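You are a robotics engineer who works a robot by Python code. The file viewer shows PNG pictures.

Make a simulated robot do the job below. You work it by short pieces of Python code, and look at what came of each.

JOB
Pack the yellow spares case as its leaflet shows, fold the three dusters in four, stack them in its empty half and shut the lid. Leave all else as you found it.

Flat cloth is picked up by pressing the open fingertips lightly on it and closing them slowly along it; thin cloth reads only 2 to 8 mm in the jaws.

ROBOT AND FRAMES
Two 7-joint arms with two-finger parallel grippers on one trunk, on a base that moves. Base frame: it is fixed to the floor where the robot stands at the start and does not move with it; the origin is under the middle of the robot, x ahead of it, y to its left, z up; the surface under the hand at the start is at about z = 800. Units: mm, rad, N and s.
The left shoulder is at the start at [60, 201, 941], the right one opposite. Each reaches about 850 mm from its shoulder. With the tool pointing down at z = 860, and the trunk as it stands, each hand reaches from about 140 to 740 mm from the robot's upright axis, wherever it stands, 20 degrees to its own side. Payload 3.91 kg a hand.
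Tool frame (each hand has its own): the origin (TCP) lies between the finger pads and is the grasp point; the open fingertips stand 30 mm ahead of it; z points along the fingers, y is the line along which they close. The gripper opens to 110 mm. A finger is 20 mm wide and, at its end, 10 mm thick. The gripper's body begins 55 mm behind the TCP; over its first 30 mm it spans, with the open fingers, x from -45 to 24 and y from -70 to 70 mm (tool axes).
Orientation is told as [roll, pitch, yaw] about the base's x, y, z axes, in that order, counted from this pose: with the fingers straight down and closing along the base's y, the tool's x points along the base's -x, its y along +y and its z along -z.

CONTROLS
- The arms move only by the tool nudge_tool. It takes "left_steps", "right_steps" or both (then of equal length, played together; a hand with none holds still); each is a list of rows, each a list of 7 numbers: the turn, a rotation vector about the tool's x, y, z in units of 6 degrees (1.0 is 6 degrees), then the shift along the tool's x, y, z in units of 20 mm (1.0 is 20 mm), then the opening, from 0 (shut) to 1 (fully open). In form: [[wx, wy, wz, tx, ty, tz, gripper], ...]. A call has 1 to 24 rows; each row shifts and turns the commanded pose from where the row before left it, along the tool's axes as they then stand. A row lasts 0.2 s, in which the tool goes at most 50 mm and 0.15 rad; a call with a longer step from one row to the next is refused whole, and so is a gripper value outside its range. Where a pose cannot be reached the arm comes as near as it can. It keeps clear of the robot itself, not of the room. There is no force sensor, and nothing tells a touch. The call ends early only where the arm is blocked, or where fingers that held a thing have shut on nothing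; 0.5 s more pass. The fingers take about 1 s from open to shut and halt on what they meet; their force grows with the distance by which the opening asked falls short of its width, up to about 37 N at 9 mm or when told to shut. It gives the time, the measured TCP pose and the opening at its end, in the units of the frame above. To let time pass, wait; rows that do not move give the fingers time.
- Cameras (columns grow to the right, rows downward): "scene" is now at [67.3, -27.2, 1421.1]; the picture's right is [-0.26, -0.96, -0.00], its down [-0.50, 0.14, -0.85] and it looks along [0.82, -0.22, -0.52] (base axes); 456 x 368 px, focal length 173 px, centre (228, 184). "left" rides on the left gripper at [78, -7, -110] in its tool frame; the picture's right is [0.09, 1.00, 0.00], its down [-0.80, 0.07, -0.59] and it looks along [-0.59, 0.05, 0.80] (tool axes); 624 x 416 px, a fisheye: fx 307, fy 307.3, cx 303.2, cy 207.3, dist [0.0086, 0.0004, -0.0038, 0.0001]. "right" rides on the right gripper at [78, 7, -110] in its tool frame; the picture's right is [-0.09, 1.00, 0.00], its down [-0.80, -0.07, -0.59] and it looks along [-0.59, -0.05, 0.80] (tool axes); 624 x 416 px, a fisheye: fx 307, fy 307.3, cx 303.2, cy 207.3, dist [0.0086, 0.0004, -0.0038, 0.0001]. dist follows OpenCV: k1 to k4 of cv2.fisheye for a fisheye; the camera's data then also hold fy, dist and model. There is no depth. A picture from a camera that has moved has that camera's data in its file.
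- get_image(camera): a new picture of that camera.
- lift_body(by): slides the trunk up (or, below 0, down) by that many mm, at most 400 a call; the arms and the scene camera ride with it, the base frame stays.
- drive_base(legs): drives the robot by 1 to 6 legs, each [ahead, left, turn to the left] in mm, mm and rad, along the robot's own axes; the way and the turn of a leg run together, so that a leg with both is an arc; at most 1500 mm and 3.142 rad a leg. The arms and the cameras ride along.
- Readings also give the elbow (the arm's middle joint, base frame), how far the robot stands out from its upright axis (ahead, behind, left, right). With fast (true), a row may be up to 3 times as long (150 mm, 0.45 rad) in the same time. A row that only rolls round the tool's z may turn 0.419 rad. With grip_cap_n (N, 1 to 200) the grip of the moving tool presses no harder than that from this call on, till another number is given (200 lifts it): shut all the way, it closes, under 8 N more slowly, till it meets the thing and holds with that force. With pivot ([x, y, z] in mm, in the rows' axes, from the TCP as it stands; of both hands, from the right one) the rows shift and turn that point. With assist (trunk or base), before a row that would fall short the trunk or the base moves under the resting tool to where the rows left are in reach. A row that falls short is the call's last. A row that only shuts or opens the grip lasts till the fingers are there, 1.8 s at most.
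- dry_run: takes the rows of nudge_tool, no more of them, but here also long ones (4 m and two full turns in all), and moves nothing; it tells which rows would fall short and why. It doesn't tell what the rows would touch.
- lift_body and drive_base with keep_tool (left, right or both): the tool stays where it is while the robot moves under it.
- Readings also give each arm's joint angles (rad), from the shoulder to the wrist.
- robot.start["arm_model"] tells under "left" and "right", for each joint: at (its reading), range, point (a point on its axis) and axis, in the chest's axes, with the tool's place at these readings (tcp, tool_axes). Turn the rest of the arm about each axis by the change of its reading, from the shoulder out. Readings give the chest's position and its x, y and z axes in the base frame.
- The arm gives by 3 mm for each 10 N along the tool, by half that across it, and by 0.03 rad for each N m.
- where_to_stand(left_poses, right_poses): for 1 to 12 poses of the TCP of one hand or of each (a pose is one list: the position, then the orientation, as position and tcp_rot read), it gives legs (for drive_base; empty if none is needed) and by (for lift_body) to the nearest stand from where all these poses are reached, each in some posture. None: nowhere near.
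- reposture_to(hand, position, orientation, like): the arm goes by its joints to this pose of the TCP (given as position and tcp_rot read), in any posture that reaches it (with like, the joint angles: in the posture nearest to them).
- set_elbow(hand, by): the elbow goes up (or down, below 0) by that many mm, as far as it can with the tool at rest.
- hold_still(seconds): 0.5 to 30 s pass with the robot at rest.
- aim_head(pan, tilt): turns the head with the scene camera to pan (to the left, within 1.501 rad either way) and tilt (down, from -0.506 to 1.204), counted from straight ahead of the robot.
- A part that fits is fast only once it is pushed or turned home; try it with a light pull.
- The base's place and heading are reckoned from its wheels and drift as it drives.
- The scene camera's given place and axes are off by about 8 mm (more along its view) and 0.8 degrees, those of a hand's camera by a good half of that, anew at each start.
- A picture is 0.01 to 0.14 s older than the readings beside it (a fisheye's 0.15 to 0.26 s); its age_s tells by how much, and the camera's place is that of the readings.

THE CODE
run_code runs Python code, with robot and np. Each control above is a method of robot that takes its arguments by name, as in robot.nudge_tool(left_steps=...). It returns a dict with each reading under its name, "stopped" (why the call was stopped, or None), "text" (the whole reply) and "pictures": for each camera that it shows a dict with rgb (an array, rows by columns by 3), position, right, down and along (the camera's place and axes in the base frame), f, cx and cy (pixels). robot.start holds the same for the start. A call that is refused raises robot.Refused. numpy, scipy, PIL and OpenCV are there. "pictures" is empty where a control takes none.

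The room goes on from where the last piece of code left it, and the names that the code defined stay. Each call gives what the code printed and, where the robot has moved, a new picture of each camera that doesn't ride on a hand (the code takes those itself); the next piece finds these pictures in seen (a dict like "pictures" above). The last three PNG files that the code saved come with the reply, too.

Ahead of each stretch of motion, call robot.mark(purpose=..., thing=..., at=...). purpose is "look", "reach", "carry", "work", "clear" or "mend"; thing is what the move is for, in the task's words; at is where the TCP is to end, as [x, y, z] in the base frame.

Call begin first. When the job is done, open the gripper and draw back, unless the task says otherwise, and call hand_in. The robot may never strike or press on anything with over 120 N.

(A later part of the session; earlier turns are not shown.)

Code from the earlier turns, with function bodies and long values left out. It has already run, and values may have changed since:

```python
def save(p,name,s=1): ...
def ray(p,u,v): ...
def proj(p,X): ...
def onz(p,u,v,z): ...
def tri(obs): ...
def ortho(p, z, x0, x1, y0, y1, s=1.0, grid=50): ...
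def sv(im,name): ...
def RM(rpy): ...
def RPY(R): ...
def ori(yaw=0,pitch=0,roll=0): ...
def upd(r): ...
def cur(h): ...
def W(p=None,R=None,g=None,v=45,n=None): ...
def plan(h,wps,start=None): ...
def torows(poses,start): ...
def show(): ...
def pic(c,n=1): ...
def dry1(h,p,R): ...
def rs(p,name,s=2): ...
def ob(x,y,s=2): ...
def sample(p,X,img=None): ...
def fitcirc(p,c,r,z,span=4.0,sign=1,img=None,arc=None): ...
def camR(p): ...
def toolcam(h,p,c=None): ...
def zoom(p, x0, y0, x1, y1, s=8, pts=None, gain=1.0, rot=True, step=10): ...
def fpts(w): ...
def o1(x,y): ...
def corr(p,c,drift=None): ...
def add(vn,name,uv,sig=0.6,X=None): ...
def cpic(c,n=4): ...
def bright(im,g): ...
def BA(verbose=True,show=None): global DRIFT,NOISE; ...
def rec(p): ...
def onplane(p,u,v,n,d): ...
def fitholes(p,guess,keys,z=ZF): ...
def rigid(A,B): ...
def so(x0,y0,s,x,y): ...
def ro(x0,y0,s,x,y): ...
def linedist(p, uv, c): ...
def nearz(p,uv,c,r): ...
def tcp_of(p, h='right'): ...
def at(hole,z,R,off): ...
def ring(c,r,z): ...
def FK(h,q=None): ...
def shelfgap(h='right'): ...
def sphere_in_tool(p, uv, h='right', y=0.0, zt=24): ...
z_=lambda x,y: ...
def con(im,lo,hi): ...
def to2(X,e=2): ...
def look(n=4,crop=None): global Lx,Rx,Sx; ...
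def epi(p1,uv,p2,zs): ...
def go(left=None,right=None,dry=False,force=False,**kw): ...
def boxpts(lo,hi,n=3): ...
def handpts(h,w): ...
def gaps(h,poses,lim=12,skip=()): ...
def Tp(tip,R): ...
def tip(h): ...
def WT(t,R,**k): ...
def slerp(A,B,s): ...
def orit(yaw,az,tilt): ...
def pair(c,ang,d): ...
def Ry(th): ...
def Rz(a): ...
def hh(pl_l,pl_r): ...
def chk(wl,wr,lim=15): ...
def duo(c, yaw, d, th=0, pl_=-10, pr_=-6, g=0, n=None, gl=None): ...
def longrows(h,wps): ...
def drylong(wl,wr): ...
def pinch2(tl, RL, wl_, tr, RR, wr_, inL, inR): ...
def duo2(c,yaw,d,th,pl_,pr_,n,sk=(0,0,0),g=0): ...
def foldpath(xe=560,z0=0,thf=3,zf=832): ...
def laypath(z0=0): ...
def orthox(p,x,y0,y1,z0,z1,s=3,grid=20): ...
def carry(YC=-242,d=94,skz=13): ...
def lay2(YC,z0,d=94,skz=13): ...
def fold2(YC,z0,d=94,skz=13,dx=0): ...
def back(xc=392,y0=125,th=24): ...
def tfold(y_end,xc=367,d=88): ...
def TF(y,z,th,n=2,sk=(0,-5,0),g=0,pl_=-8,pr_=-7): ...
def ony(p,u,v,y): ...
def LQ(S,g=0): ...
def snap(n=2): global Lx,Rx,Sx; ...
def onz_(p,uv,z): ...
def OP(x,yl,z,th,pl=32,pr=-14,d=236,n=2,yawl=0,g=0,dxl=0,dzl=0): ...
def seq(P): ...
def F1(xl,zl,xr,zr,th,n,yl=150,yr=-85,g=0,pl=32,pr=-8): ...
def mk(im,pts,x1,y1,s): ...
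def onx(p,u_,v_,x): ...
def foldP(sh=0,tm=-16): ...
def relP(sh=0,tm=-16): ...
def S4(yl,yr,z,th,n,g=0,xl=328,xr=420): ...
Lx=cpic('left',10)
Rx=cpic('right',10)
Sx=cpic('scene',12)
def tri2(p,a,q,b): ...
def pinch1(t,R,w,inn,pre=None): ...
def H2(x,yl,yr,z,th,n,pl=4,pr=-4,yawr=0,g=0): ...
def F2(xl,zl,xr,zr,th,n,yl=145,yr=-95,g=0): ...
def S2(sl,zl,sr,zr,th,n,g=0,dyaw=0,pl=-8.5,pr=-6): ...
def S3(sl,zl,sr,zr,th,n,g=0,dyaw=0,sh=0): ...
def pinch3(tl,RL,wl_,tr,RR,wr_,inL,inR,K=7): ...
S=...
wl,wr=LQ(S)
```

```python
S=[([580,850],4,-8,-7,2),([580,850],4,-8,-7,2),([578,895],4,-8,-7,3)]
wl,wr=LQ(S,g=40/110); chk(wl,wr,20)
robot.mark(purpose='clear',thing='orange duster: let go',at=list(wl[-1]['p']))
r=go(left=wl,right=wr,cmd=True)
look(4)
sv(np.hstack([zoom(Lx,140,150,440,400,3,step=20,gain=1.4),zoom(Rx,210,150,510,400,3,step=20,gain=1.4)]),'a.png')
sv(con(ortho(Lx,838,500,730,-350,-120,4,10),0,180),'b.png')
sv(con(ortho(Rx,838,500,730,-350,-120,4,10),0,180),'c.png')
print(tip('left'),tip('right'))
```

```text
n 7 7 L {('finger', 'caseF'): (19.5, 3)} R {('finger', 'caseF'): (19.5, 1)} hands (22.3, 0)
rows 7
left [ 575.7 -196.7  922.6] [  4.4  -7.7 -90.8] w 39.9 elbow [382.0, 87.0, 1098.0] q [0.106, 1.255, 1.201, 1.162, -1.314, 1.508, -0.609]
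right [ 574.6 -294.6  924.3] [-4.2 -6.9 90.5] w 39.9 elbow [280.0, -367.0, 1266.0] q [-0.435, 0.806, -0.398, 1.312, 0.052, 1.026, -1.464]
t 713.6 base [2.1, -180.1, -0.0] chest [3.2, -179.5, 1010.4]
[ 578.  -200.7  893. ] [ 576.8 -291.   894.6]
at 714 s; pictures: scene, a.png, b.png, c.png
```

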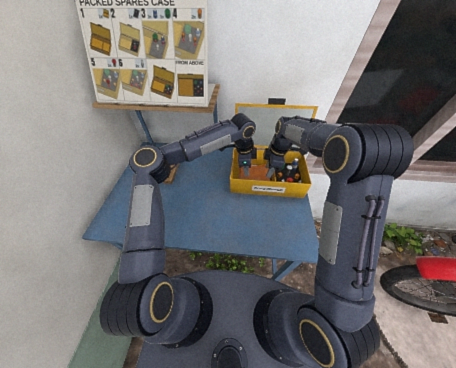

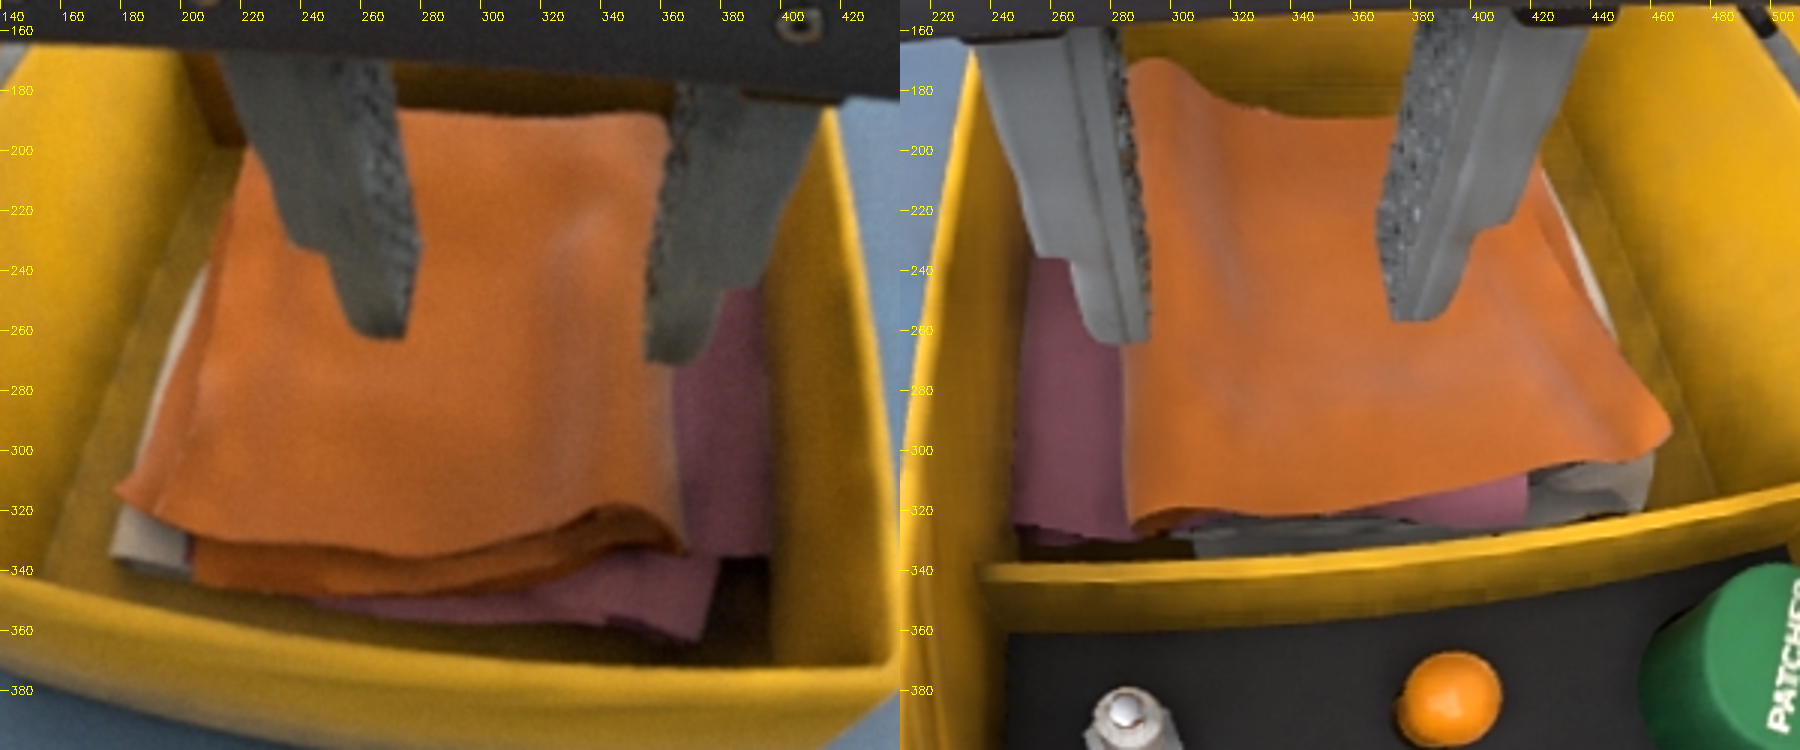

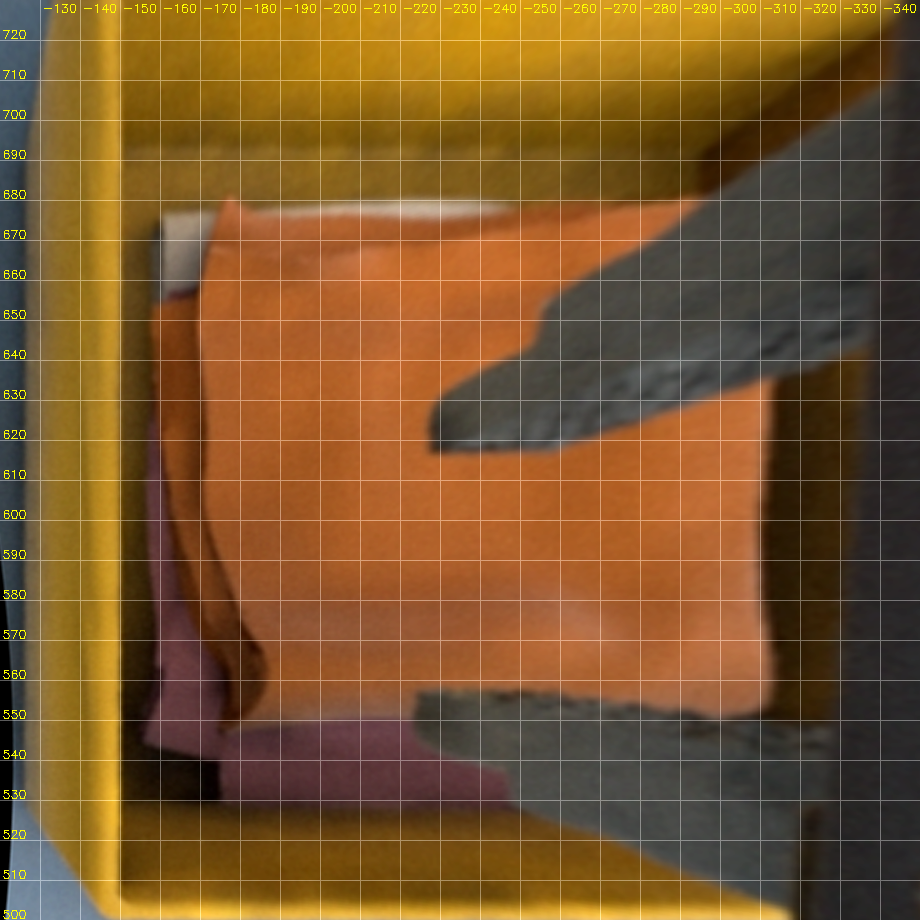

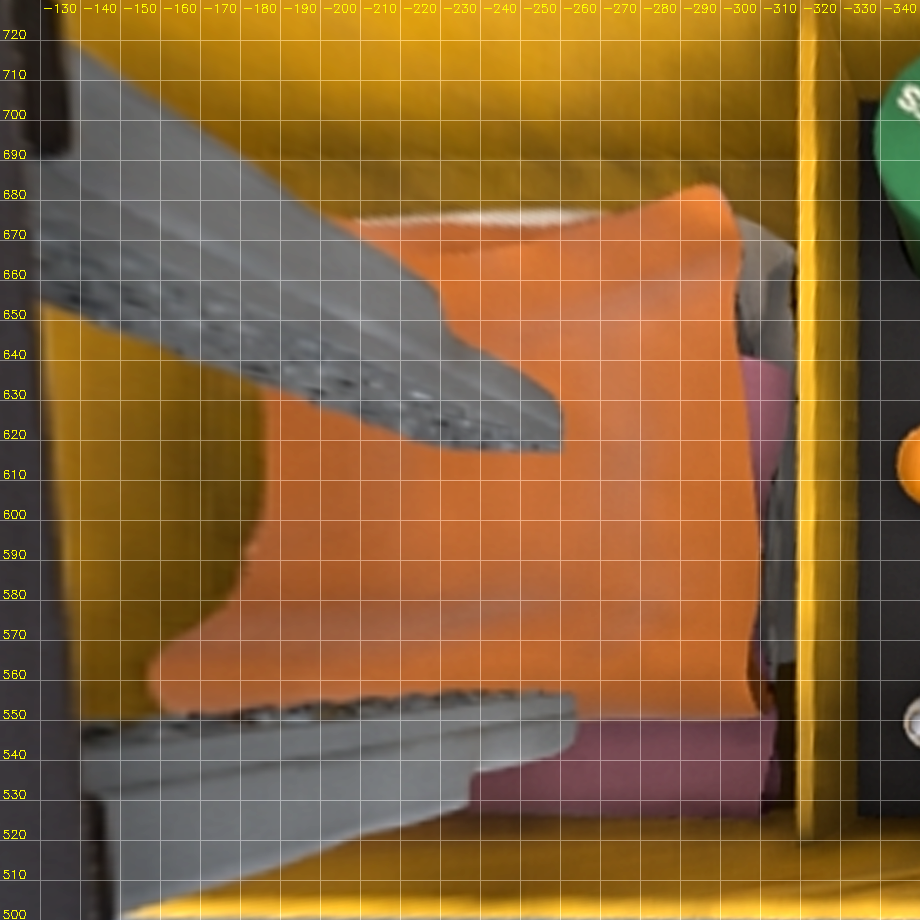

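```python
print('hump left',tri2(Lx,o1(343,317),Rx,o1(296,169)))
print('hump right',tri2(Lx,o1(352,188),Rx,o1(304,319)))
print('corner',tri2(Lx,o1(178,314),Rx,o1(418,186)))
sv(zoom(Rx,150,150,560,416,3,step=20,gain=1.3),'c.png')
Sx=cpic('scene',12)
sv(con(zoom(Sx,80,0,215,110,8,rot=False),20,230),'a.png')
sv(con(zoom(Sx,225,90,325,205,9,rot=False),20,230),'b.png')
```

```text
hump left (array([ 562., -179.,  856.]), 2.9)
hump right (array([ 562., -308.,  842.]), 1.3)
corner (array([ 681., -177.,  835.]), 2.7)
at 714 s; pictures: c.png, a.png, b.png
```

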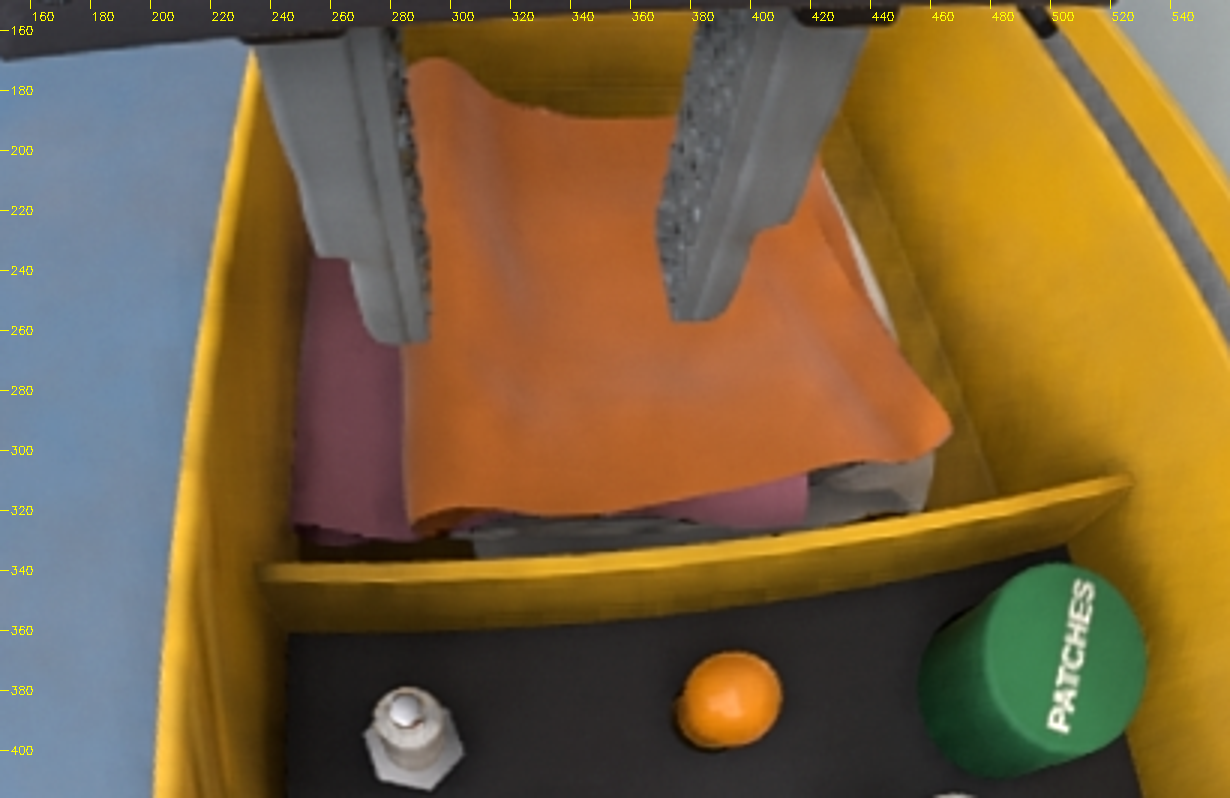

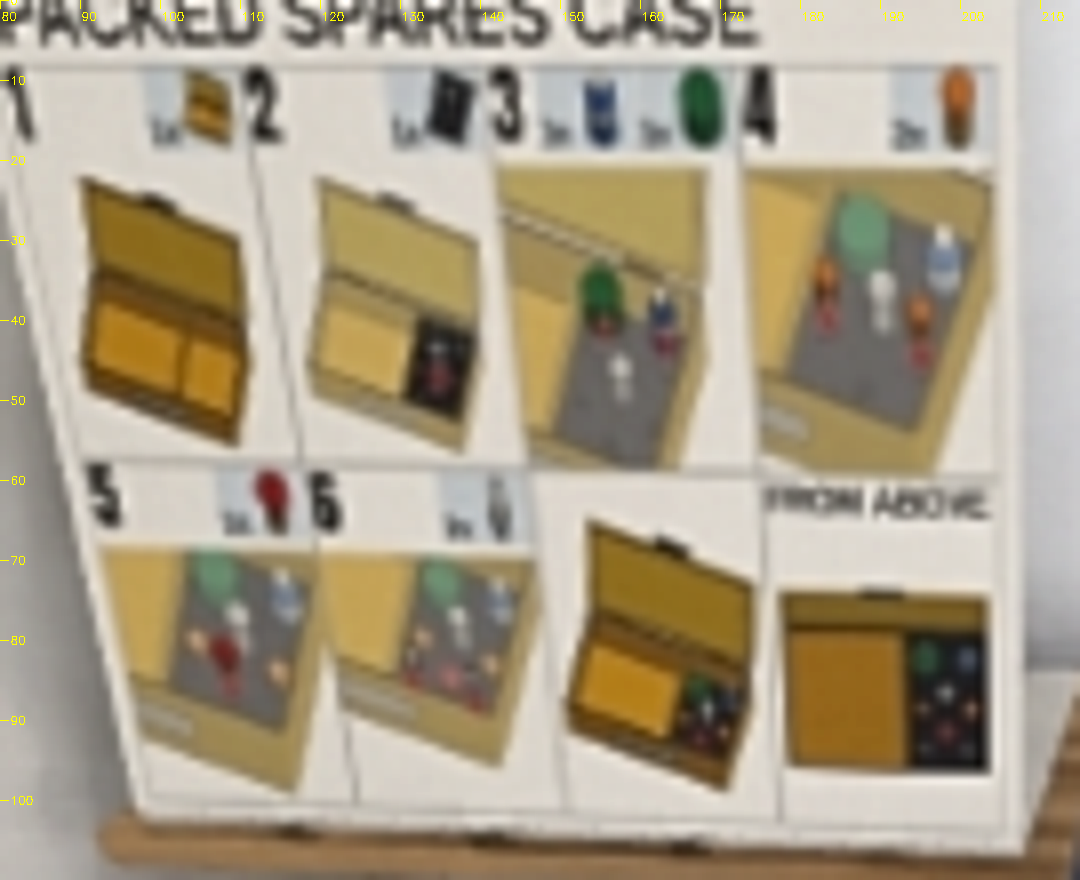

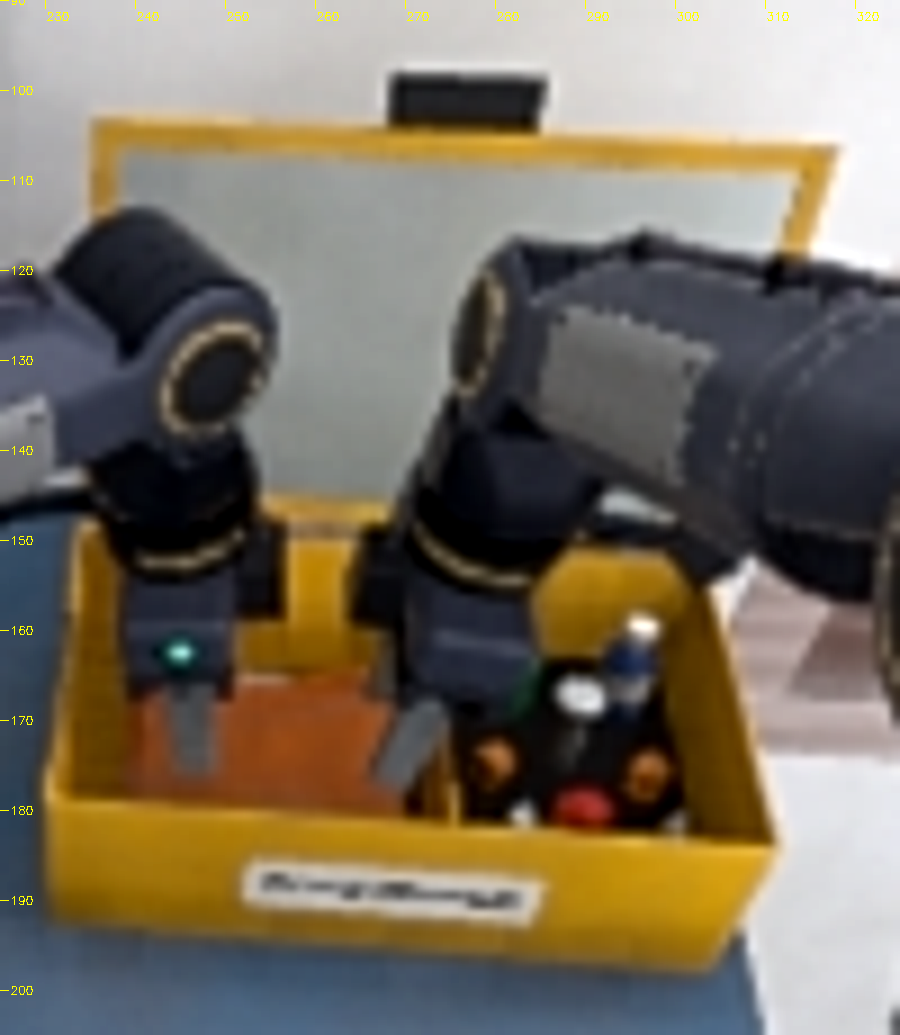

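```python
RLp=ori(-90,-6,0); RRp=Ry(4)@ori(90,-7,0)
g=8/110
wl=[WT(np.array([563,-194,868.]),RLp,g=g,n=3),WT(np.array([564,-194,836.]),RLp,g=g,n=3),WT(np.array([564,-194,836.]),RLp,g=g,n=3),WT(np.array([562,-192,930.]),Ry(6)@ori(-90,-8,0),g=30/110,n=4)]
wr=[WT(np.array([575,-300,930.]),RRp,n=3),WT(np.array([570,-305,950.]),RRp,n=3),WT(np.array([570,-305,950.]),RRp,n=3),WT(np.array([570,-305,950.]),RRp,n=4)]
chk(wl,wr,20)
robot.mark(purpose='work',thing='orange duster: pat the fold flat',at=list(wl[1]['p']))
r=go(left=wl,right=wr,cmd=True)
look(4)
sv(np.hstack([zoom(Lx,160,150,460,416,3,step=20,gain=1.4),zoom(Rx,200,150,500,416,3,step=20,gain=1.4)]),'a.png')
sv(con(ortho(Lx,836,500,730,-350,-120,4,10),0,180),'b.png')
sv(con(ortho(Rx,836,500,730,-350,-120,4,10),0,180),'c.png')
```

```text
n 13 13 L {('body', 'caseF'): (19.0, 5), ('finger', 'caseF'): (17.3, 10)} R {} hands (29.8, 0)
rows 13
left [ 558.9 -186.9  957.7] [  6.   -7.5 -90.9] w 30.0 elbow [371.0, 103.0, 1122.0] q [0.129, 1.168, 1.225, 1.244, -1.281, 1.527, -0.569]
right [ 566.2 -307.1  978.9] [-4.2 -6.9 90.5] w 39.9 elbow [257.0, -375.0, 1286.0] q [-0.473, 0.717, -0.435, 1.283, 0.047, 1.147, -1.471]
t 716.6 base [2.1, -180.1, -0.0] chest [3.0, -179.5, 1011.5]
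at 717 s; pictures: scene, a.png, b.png, c.png
```

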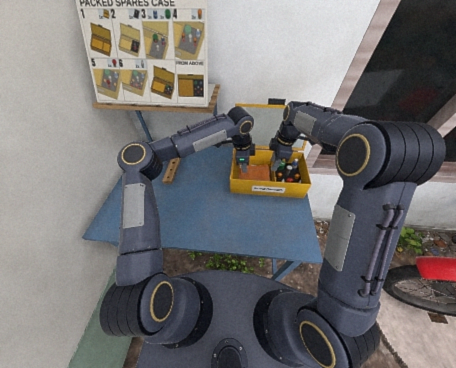

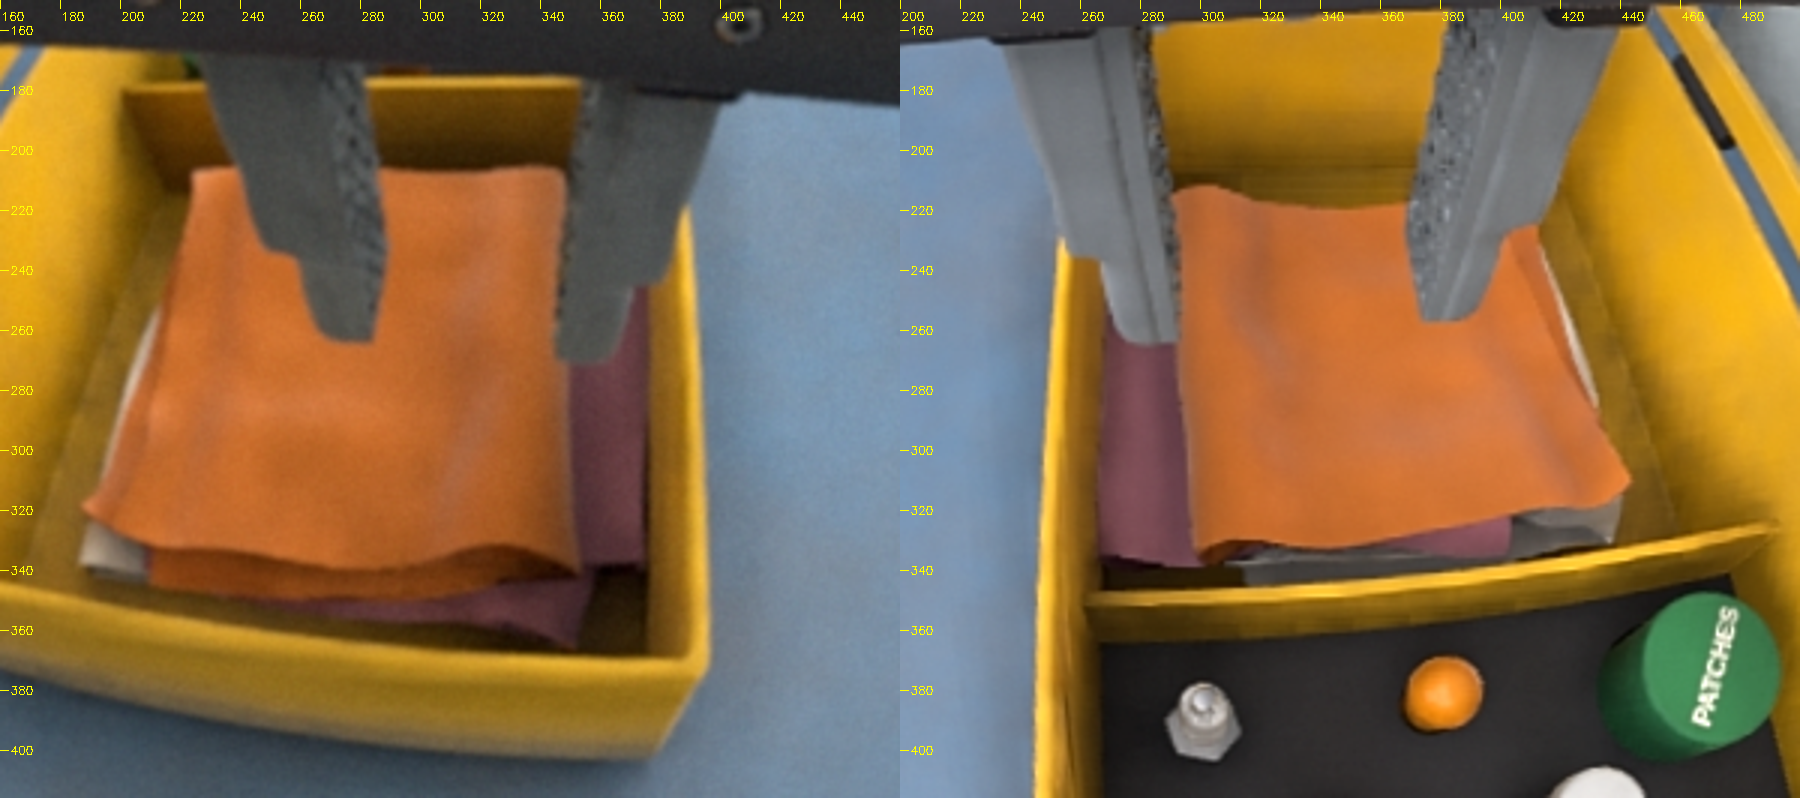

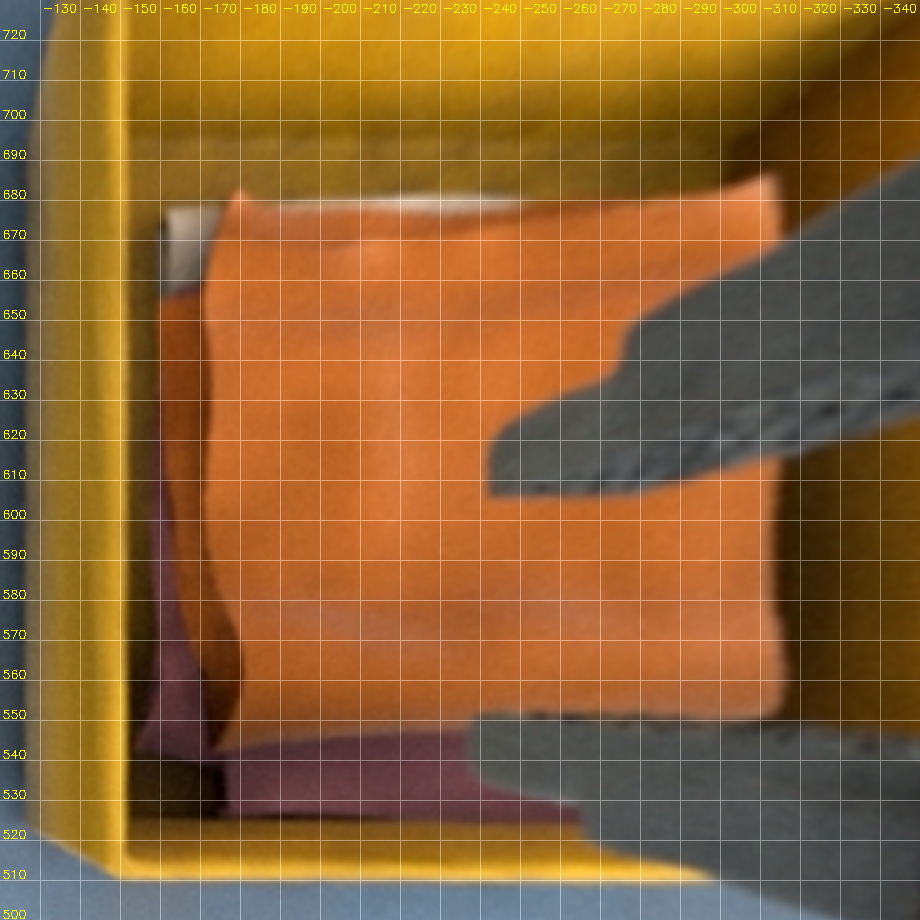

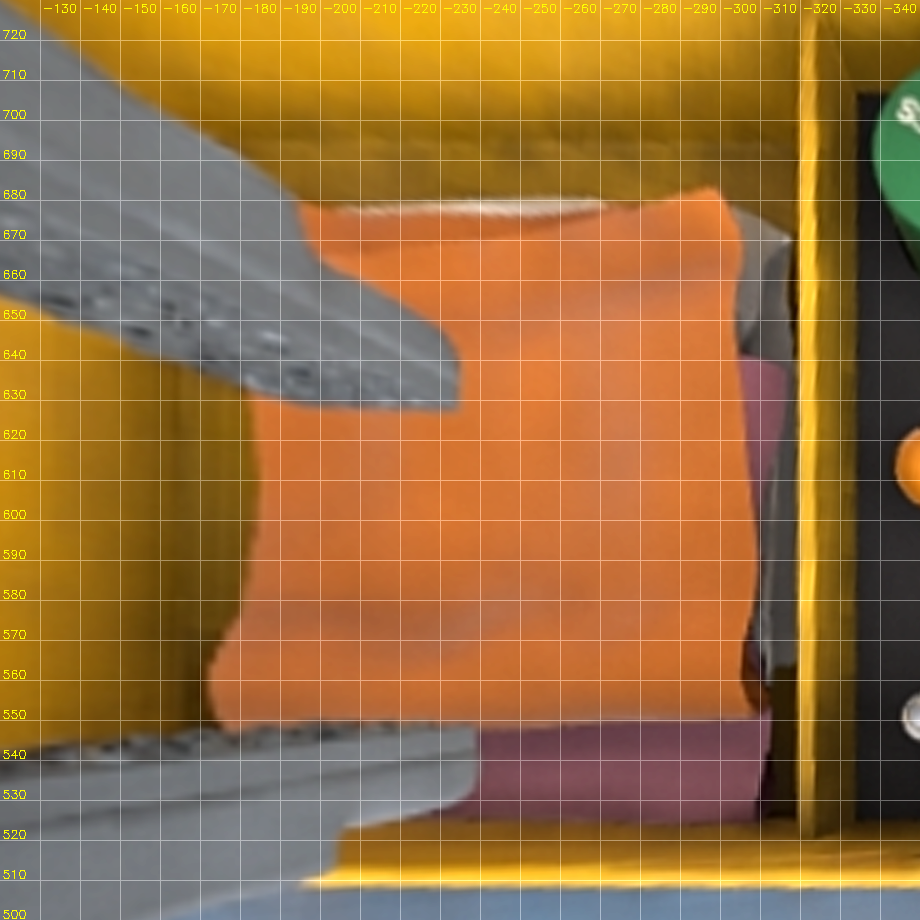

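```python
wl=[WT(np.array([500,-100,985.]),Ry(10)@ori(-75,-6,0),g=50/110,n=4),WT(np.array([420,20,1000.]),Ry(10)@ori(-45,0,0),g=70/110,n=6),WT(np.array([400,60,1000.]),Ry(10)@ori(-35,0,0),g=80/110,n=5)]
wr=[WT(np.array([580,-325,1010.]),Ry(14)@ori(65,-3,0),g=55/110,n=4),WT(np.array([630,-315,1095.]),Ry(38)@ori(25,0,0),g=80/110,n=6),WT(np.array([705,-303,1140.]),Ry(58)@ori(0,0,0),g=98/110,n=5)]
chk(wl,wr,40); print(drylong(wl,wr))
HX,HZ=718.,900.
def LP(phi,r,th,g,n,y=-303,past=5):
    G_=np.array([HX-r*np.cos(np.radians(phi)),y,HZ+r*np.sin(np.radians(phi))]); R_=Ry(th)@ori(0,0,0)
    return WT(G_+R_[:,2]*past,R_,g=g,n=n)
test=[LP(104,224,58,0.6,1),LP(80,224,58,0.6,1),LP(55,224,58,0.6,1),LP(30,224,58,0.6,1),LP(0,224,58,0.6,1)]
print(drylong(None,wr+test))
```

```text
n 15 15 L {('finger', 'caseF'): (38.7, 0)} R {} hands (64.0, 0)
every row is in reach
every row is in reach
at 717 s; pictures: scene
```

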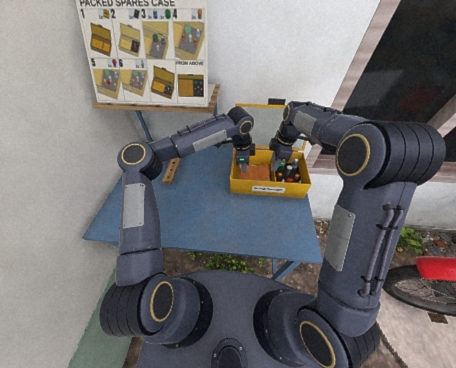

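```python
robot.mark(purpose='reach',thing='lid of the spares case: black tab',at=[752,-303,1132])
r=go(left=wl[:2],right=wr[:2],cmd=True)
R1=cpic('right',4); L1=cpic('left',4)
r=go(left=wl[2:],right=wr[2:],cmd=True)
look(6)
sv(zoom(R1,0,0,624,416,2,step=40,gain=1.2),'a.png')
sv(zoom(Rx,0,0,624,416,2,step=40,gain=1.2),'b.png')
sv(zoom(L1,0,0,624,416,2,step=40,gain=1.2),'c.png')
print(tip('right'),Rx['position'],R1['position'])
```

```text
rows 10
left [ 414.6   21.1 1028.1] [  7.5  -6.9 -45.7] w 70.3 elbow [181.0, 262.0, 1218.0] q [0.927, 0.616, 1.618, 1.883, -1.002, 1.506, 0.105]
right [ 610.3 -312.7 1118. ] [-18.5 -33.9  30.9] w 79.8 elbow [174.0, -343.0, 1327.0] q [-0.899, 0.579, -0.859, 1.361, -0.007, 0.757, -0.298]
t 719.2 base [2.1, -180.1, -0.0] chest [2.2, -178.9, 1011.6]
rows 5
left [ 395.    61.5 1028. ] [  5.9  -8.2 -35.6] w 80.6 elbow [133.0, 278.0, 1221.0] q [1.182, 0.572, 1.756, 1.934, -0.956, 1.477, 0.161]
right [ 678.7 -299.7 1155.2] [  0.  -58.1  -0.1] w 98.0 elbow [194.0, -310.0, 1313.0] q [-0.902, 0.7, -0.953, 1.306, 0.134, 0.4, 0.084]
t 720.9 base [2.1, -180.1, -0.0] chest [2.1, -178.6, 1011.6]
[ 704.2 -299.8 1139.3] [ 544.5 -286.3 1146.5] [ 482.8 -334.4 1157.3]
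at 721 s; pictures: scene, a.png, b.png, c.png
```

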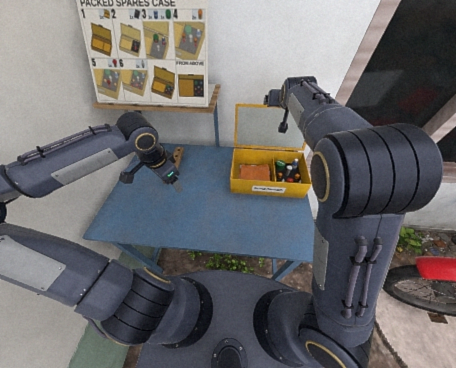

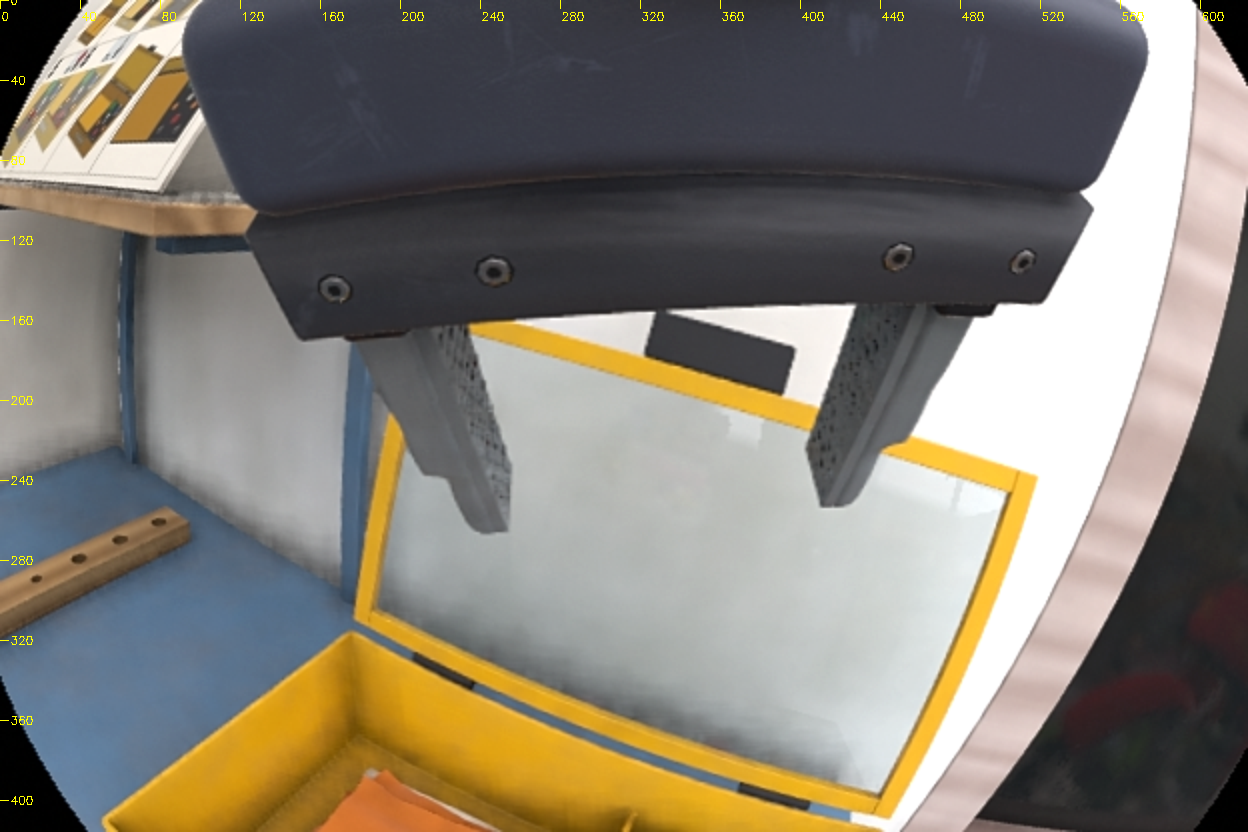

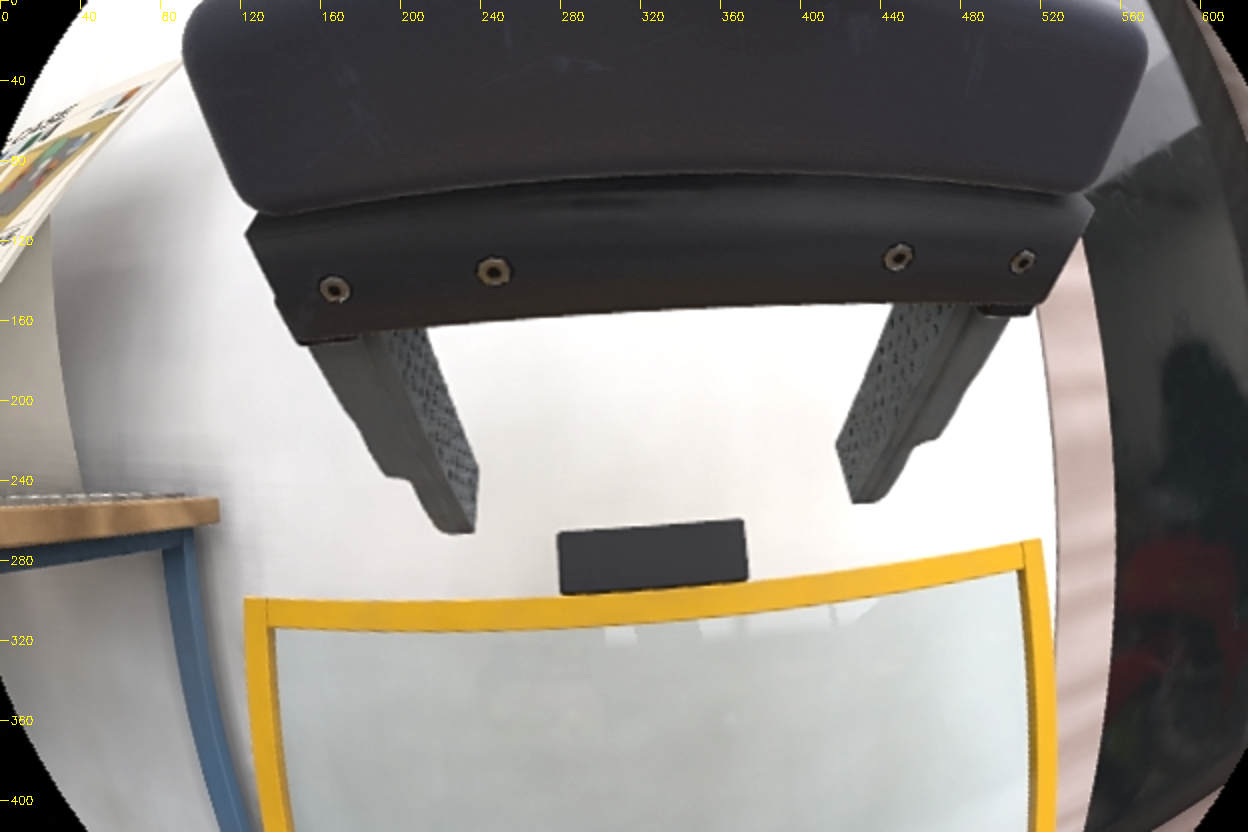

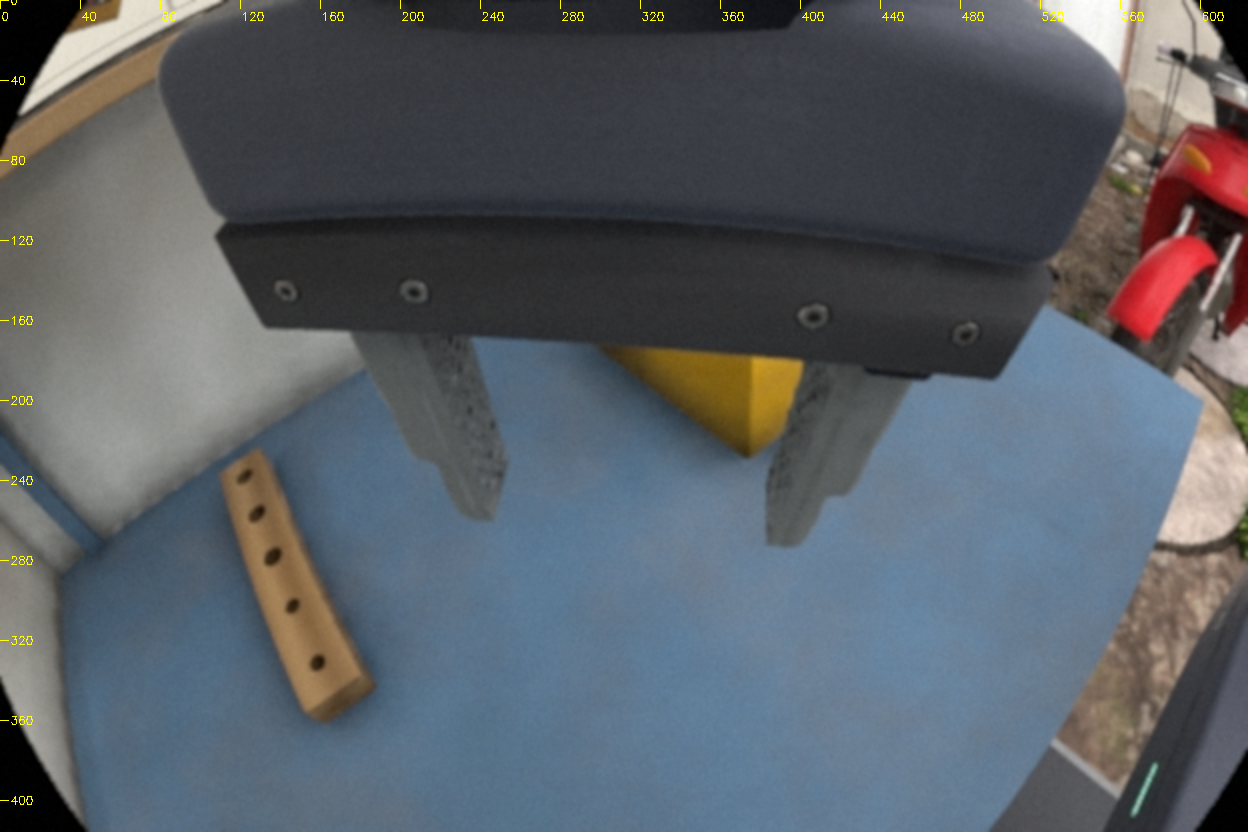

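```python
print('tab TR',tri2(Rx,o1(372,259),R1,o1(397.5,174)))
print('tab BR',tri2(Rx,o1(374,290),R1,o1(391,197)))
print('tab BL',tri2(Rx,o1(281,297.5),R1,o1(322.5,178)))
print('lid TR',tri2(Rx,o1(520,269.5),R1,o1(518,239)))
print('lid TL',tri2(Rx,o1(122.5,299),Sx,(234.8,102.7)))
for x in(765,770,775):
    print(x,[np.round(onx(Rx,*o1(a,b),x)) for a,b in[(278.5,266.5),(372,259),(281,297.5),(374,290),(122.5,299),(520,269.5)]])
print('rim corner',onz(R1,*o1(176,316),899))
for z in(902,906): print(z,'lid bottom-left',np.round(onz(R1,*o1(177.5,309),z)),'bottom-right',np.round(onz(R1,*o1(443,408),z)),'hinge',np.round(onz(R1,*o1(222,335),z)),np.round(onz(R1,*o1(386,398),z)))
sv(zoom(R1,160,290,260,360,10,step=10),'a.png')
sv(con(zoom(Rx,260,245,400,320,8,step=10),0,140),'b.png')
sv(con(zoom(R1,300,140,420,220,9,step=10),0,140),'c.png')
```

```text
tab TR (array([ 773., -334., 1123.]), 2.0)
tab BR (array([ 773., -334., 1100.]), 0.9)
tab BL (array([ 780., -262., 1098.]), 1.4)
lid TR (array([ 768., -468., 1098.]), 1.8)
lid TL (array([ 765., -130., 1101.]), 0.4)
765 [array([ 765., -264., 1125.]), array([ 765., -332., 1125.]), array([ 765., -264., 1102.]), array([ 765., -332., 1102.]), array([ 765., -130., 1101.]), array([ 765., -466., 1100.])]
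770 [array([ 770., -264., 1124.]), array([ 770., -333., 1124.]), array([ 770., -263., 1101.]), array([ 770., -333., 1101.]), array([ 770., -127., 1100.]), array([ 770., -470., 1099.])]
775 [array([ 775., -263., 1124.]), array([ 775., -334., 1124.]), array([ 775., -263., 1100.]), array([ 775., -334., 1100.]), array([ 775., -123., 1099.]), array([ 775., -474., 1098.])]
rim corner [ 717.  -134.3  899. ]
902 lid bottom-left [ 726. -129.  902.] bottom-right [ 726. -466.  902.] hinge [ 722. -200.  902.] [ 720. -398.  902.]
906 lid bottom-left [ 723. -133.  906.] bottom-right [ 722. -464.  906.] hinge [ 718. -202.  906.] [ 717. -397.  906.]
at 721 s; pictures: a.png, b.png, c.png
```

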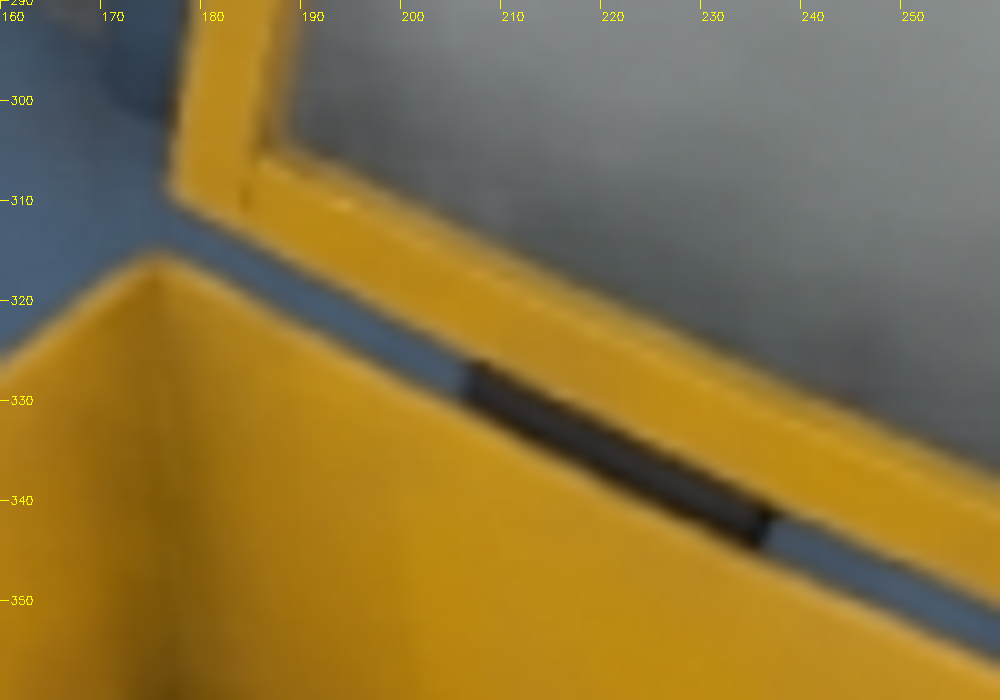

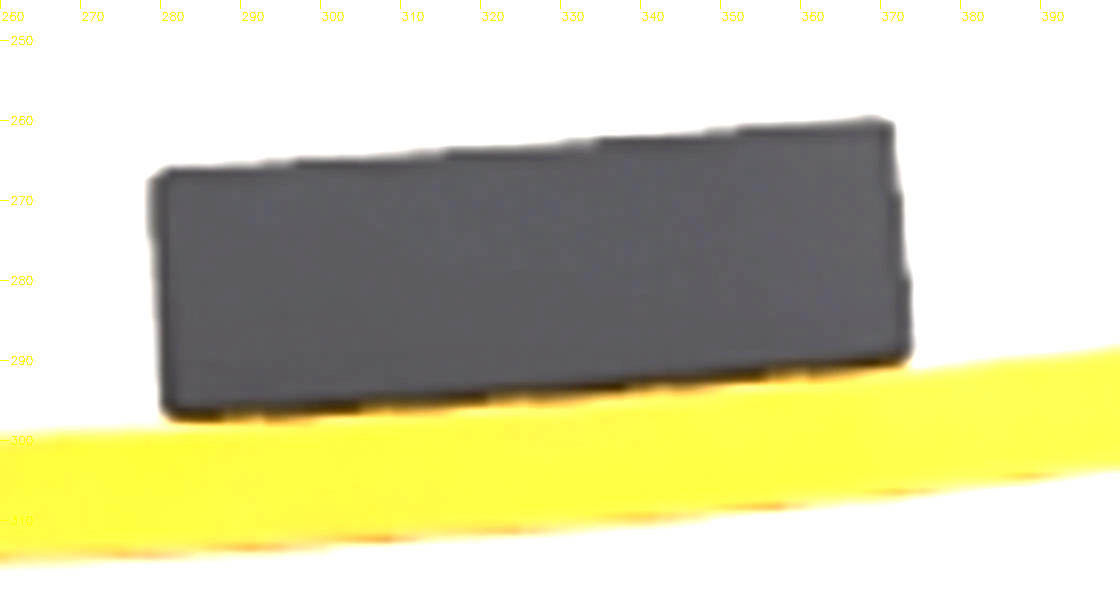

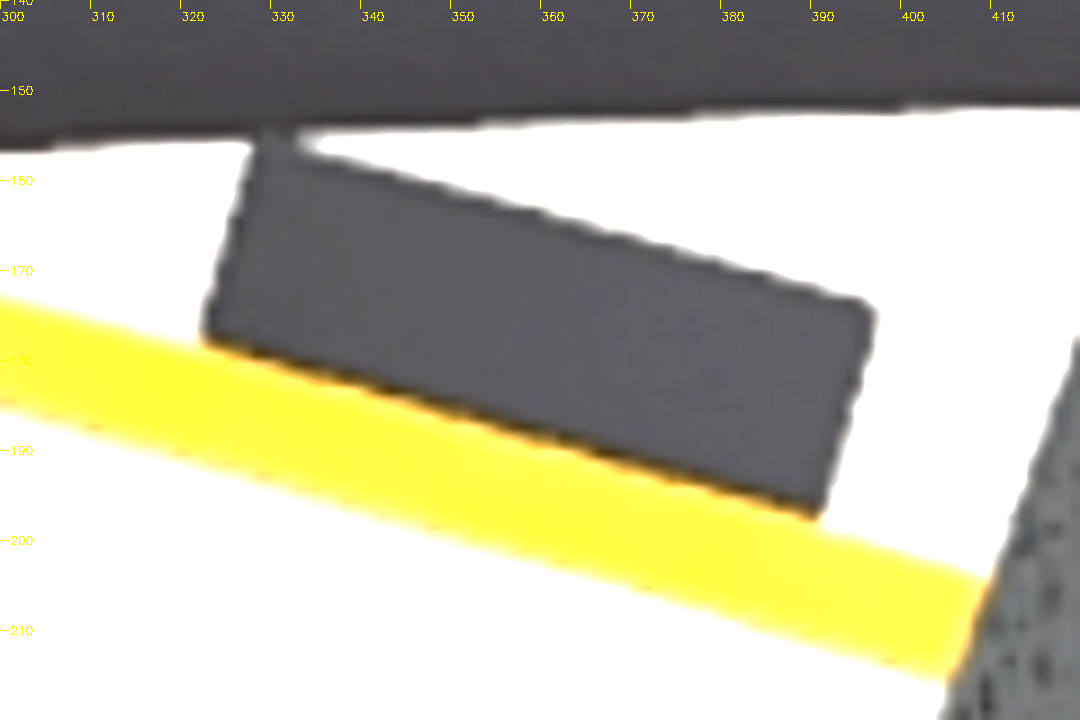

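```python
HX,HZ=721.,902.
Gp=np.array([772.7,1116.5]); r0=np.hypot(Gp[0]-HX,Gp[1]-HZ); ph0=np.degrees(np.arctan2(Gp[1]-HZ,HX-Gp[0])); print(r0,ph0)
def LP(phi,r,th,g,n,y=-301.5,past=8,dz=1.0):
    G_=np.array([HX-r*np.cos(np.radians(phi))+0.8,y,HZ+r*np.sin(np.radians(phi))+dz]); R_=Ry(th)@ori(0,0,0)
    return WT(G_+R_[:,2]*past,R_,g=g,n=n)
def arc(p0,p1,step=6,g=0):
    out=[]; K=int(np.ceil(abs(p0-p1)/step))
    for k in range(1,K+1):
        ph=p0+(p1-p0)*k/K; f=1-ph/ph0
        out.append(LP(ph,r0,58-28*f,g,1,y=-301.5+2*f))
    return out
w0=LP(ph0,r0,58,96/110,4)
pre=WT(w0['p']+30*w0['R'][:,2]-np.array([28,0,-12]),w0['R'],g=96/110,n=2)
print(drylong(None,[pre,w0]+arc(ph0,0,8)))
robot.mark(purpose='reach',thing='lid of the spares case: black tab',at=list(w0['p']))
r=go(right=[pre,w0],cmd=True)
Rx=cpic('right',4)
sv(zoom(Rx,190,170,480,330,4,step=10),'b.png')
print(tip('right'))
print('tab TR',tri2(Rx,o1(372,259),R1,o1(397.5,174)) if False else '')
```

```text
220.64256162399857 103.55128472694638
every row is in reach
rows 6
left [ 394.9   62.1 1028.2] [  5.9  -8.2 -35.4] w 80.6 elbow [132.0, 278.0, 1221.0] q [1.185, 0.571, 1.758, 1.934, -0.955, 1.477, 0.162]
right [ 754.1 -299.6 1129.3] [ -0.2 -58.1   0.1] w 95.0 elbow [267.0, -308.0, 1268.0] q [-0.651, 0.883, -0.81, 0.991, 0.197, 0.461, 0.056]
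t 723.2 base [2.1, -180.1, -0.0] chest [2.4, -178.6, 1011.6]
[ 779.6 -299.7 1113.4]
tab TR
at 723 s; pictures: scene, b.png
```

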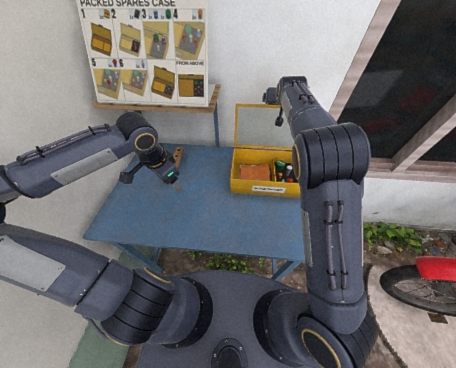

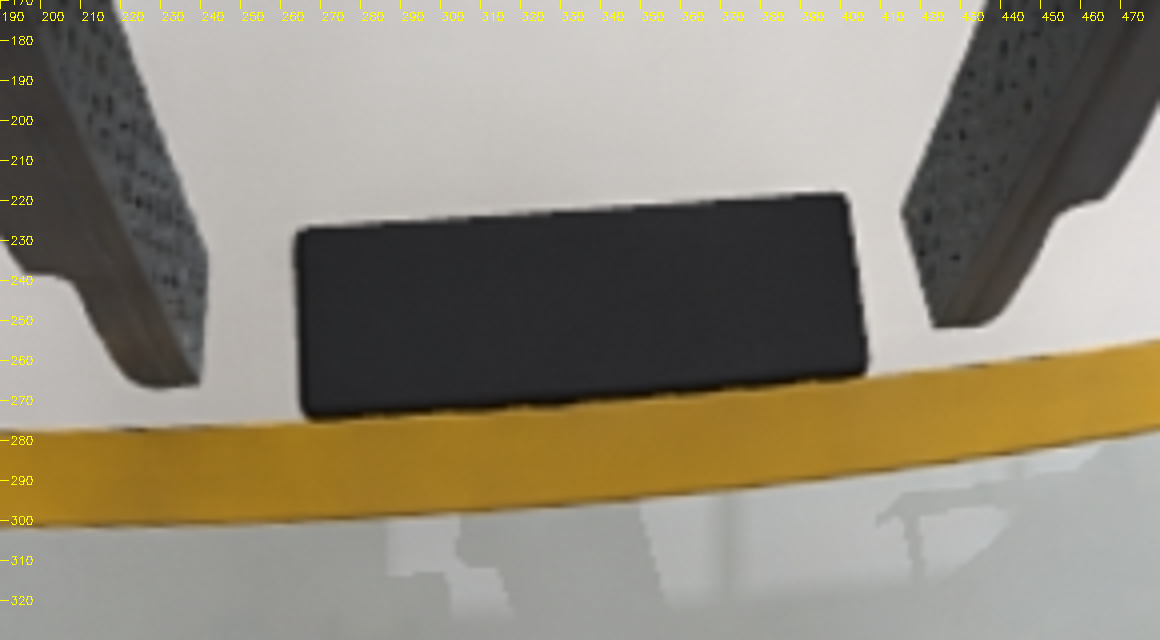

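```python
for x in(764,768,772,776):
    Q_=np.array([onx(Rx,*o1(a,b),x) for a,b in[(263.5,227.5),(402,217.5),(265.5,275),(407.5,264)]])
    print(x,np.round(Q_[:,1:],1).tolist(),'w',round(Q_[0,1]-Q_[1,1],1),round(Q_[2,1]-Q_[3,1],1))
print(tri2(Rx,o1(402,217.5),R1,o1(397.5,174)),tri2(Rx,o1(407.5,264),R1,o1(391,197)),tri2(Rx,o1(265.5,275),R1,o1(322.5,178)))
```

```text
764 [[-265.7, 1124.9], [-332.5, 1125.1], [-265.0, 1102.4], [-333.6, 1102.2]] w 66.8 68.6
768 [[-265.1, 1125.0], [-333.7, 1125.2], [-264.5, 1101.9], [-334.9, 1101.7]] w 68.6 70.5
772 [[-264.5, 1125.1], [-335.0, 1125.3], [-263.9, 1101.4], [-336.3, 1101.2]] w 70.5 72.4
776 [[-264.0, 1125.3], [-336.3, 1125.5], [-263.3, 1100.9], [-337.6, 1100.7]] w 72.3 74.3
(array([ 765., -333., 1124.]), 2.2) (array([ 764., -334., 1102.]), 1.2) (array([ 762., -266., 1102.]), 2.2)
at 723 s; pictures: none, as the robot has not moved
```

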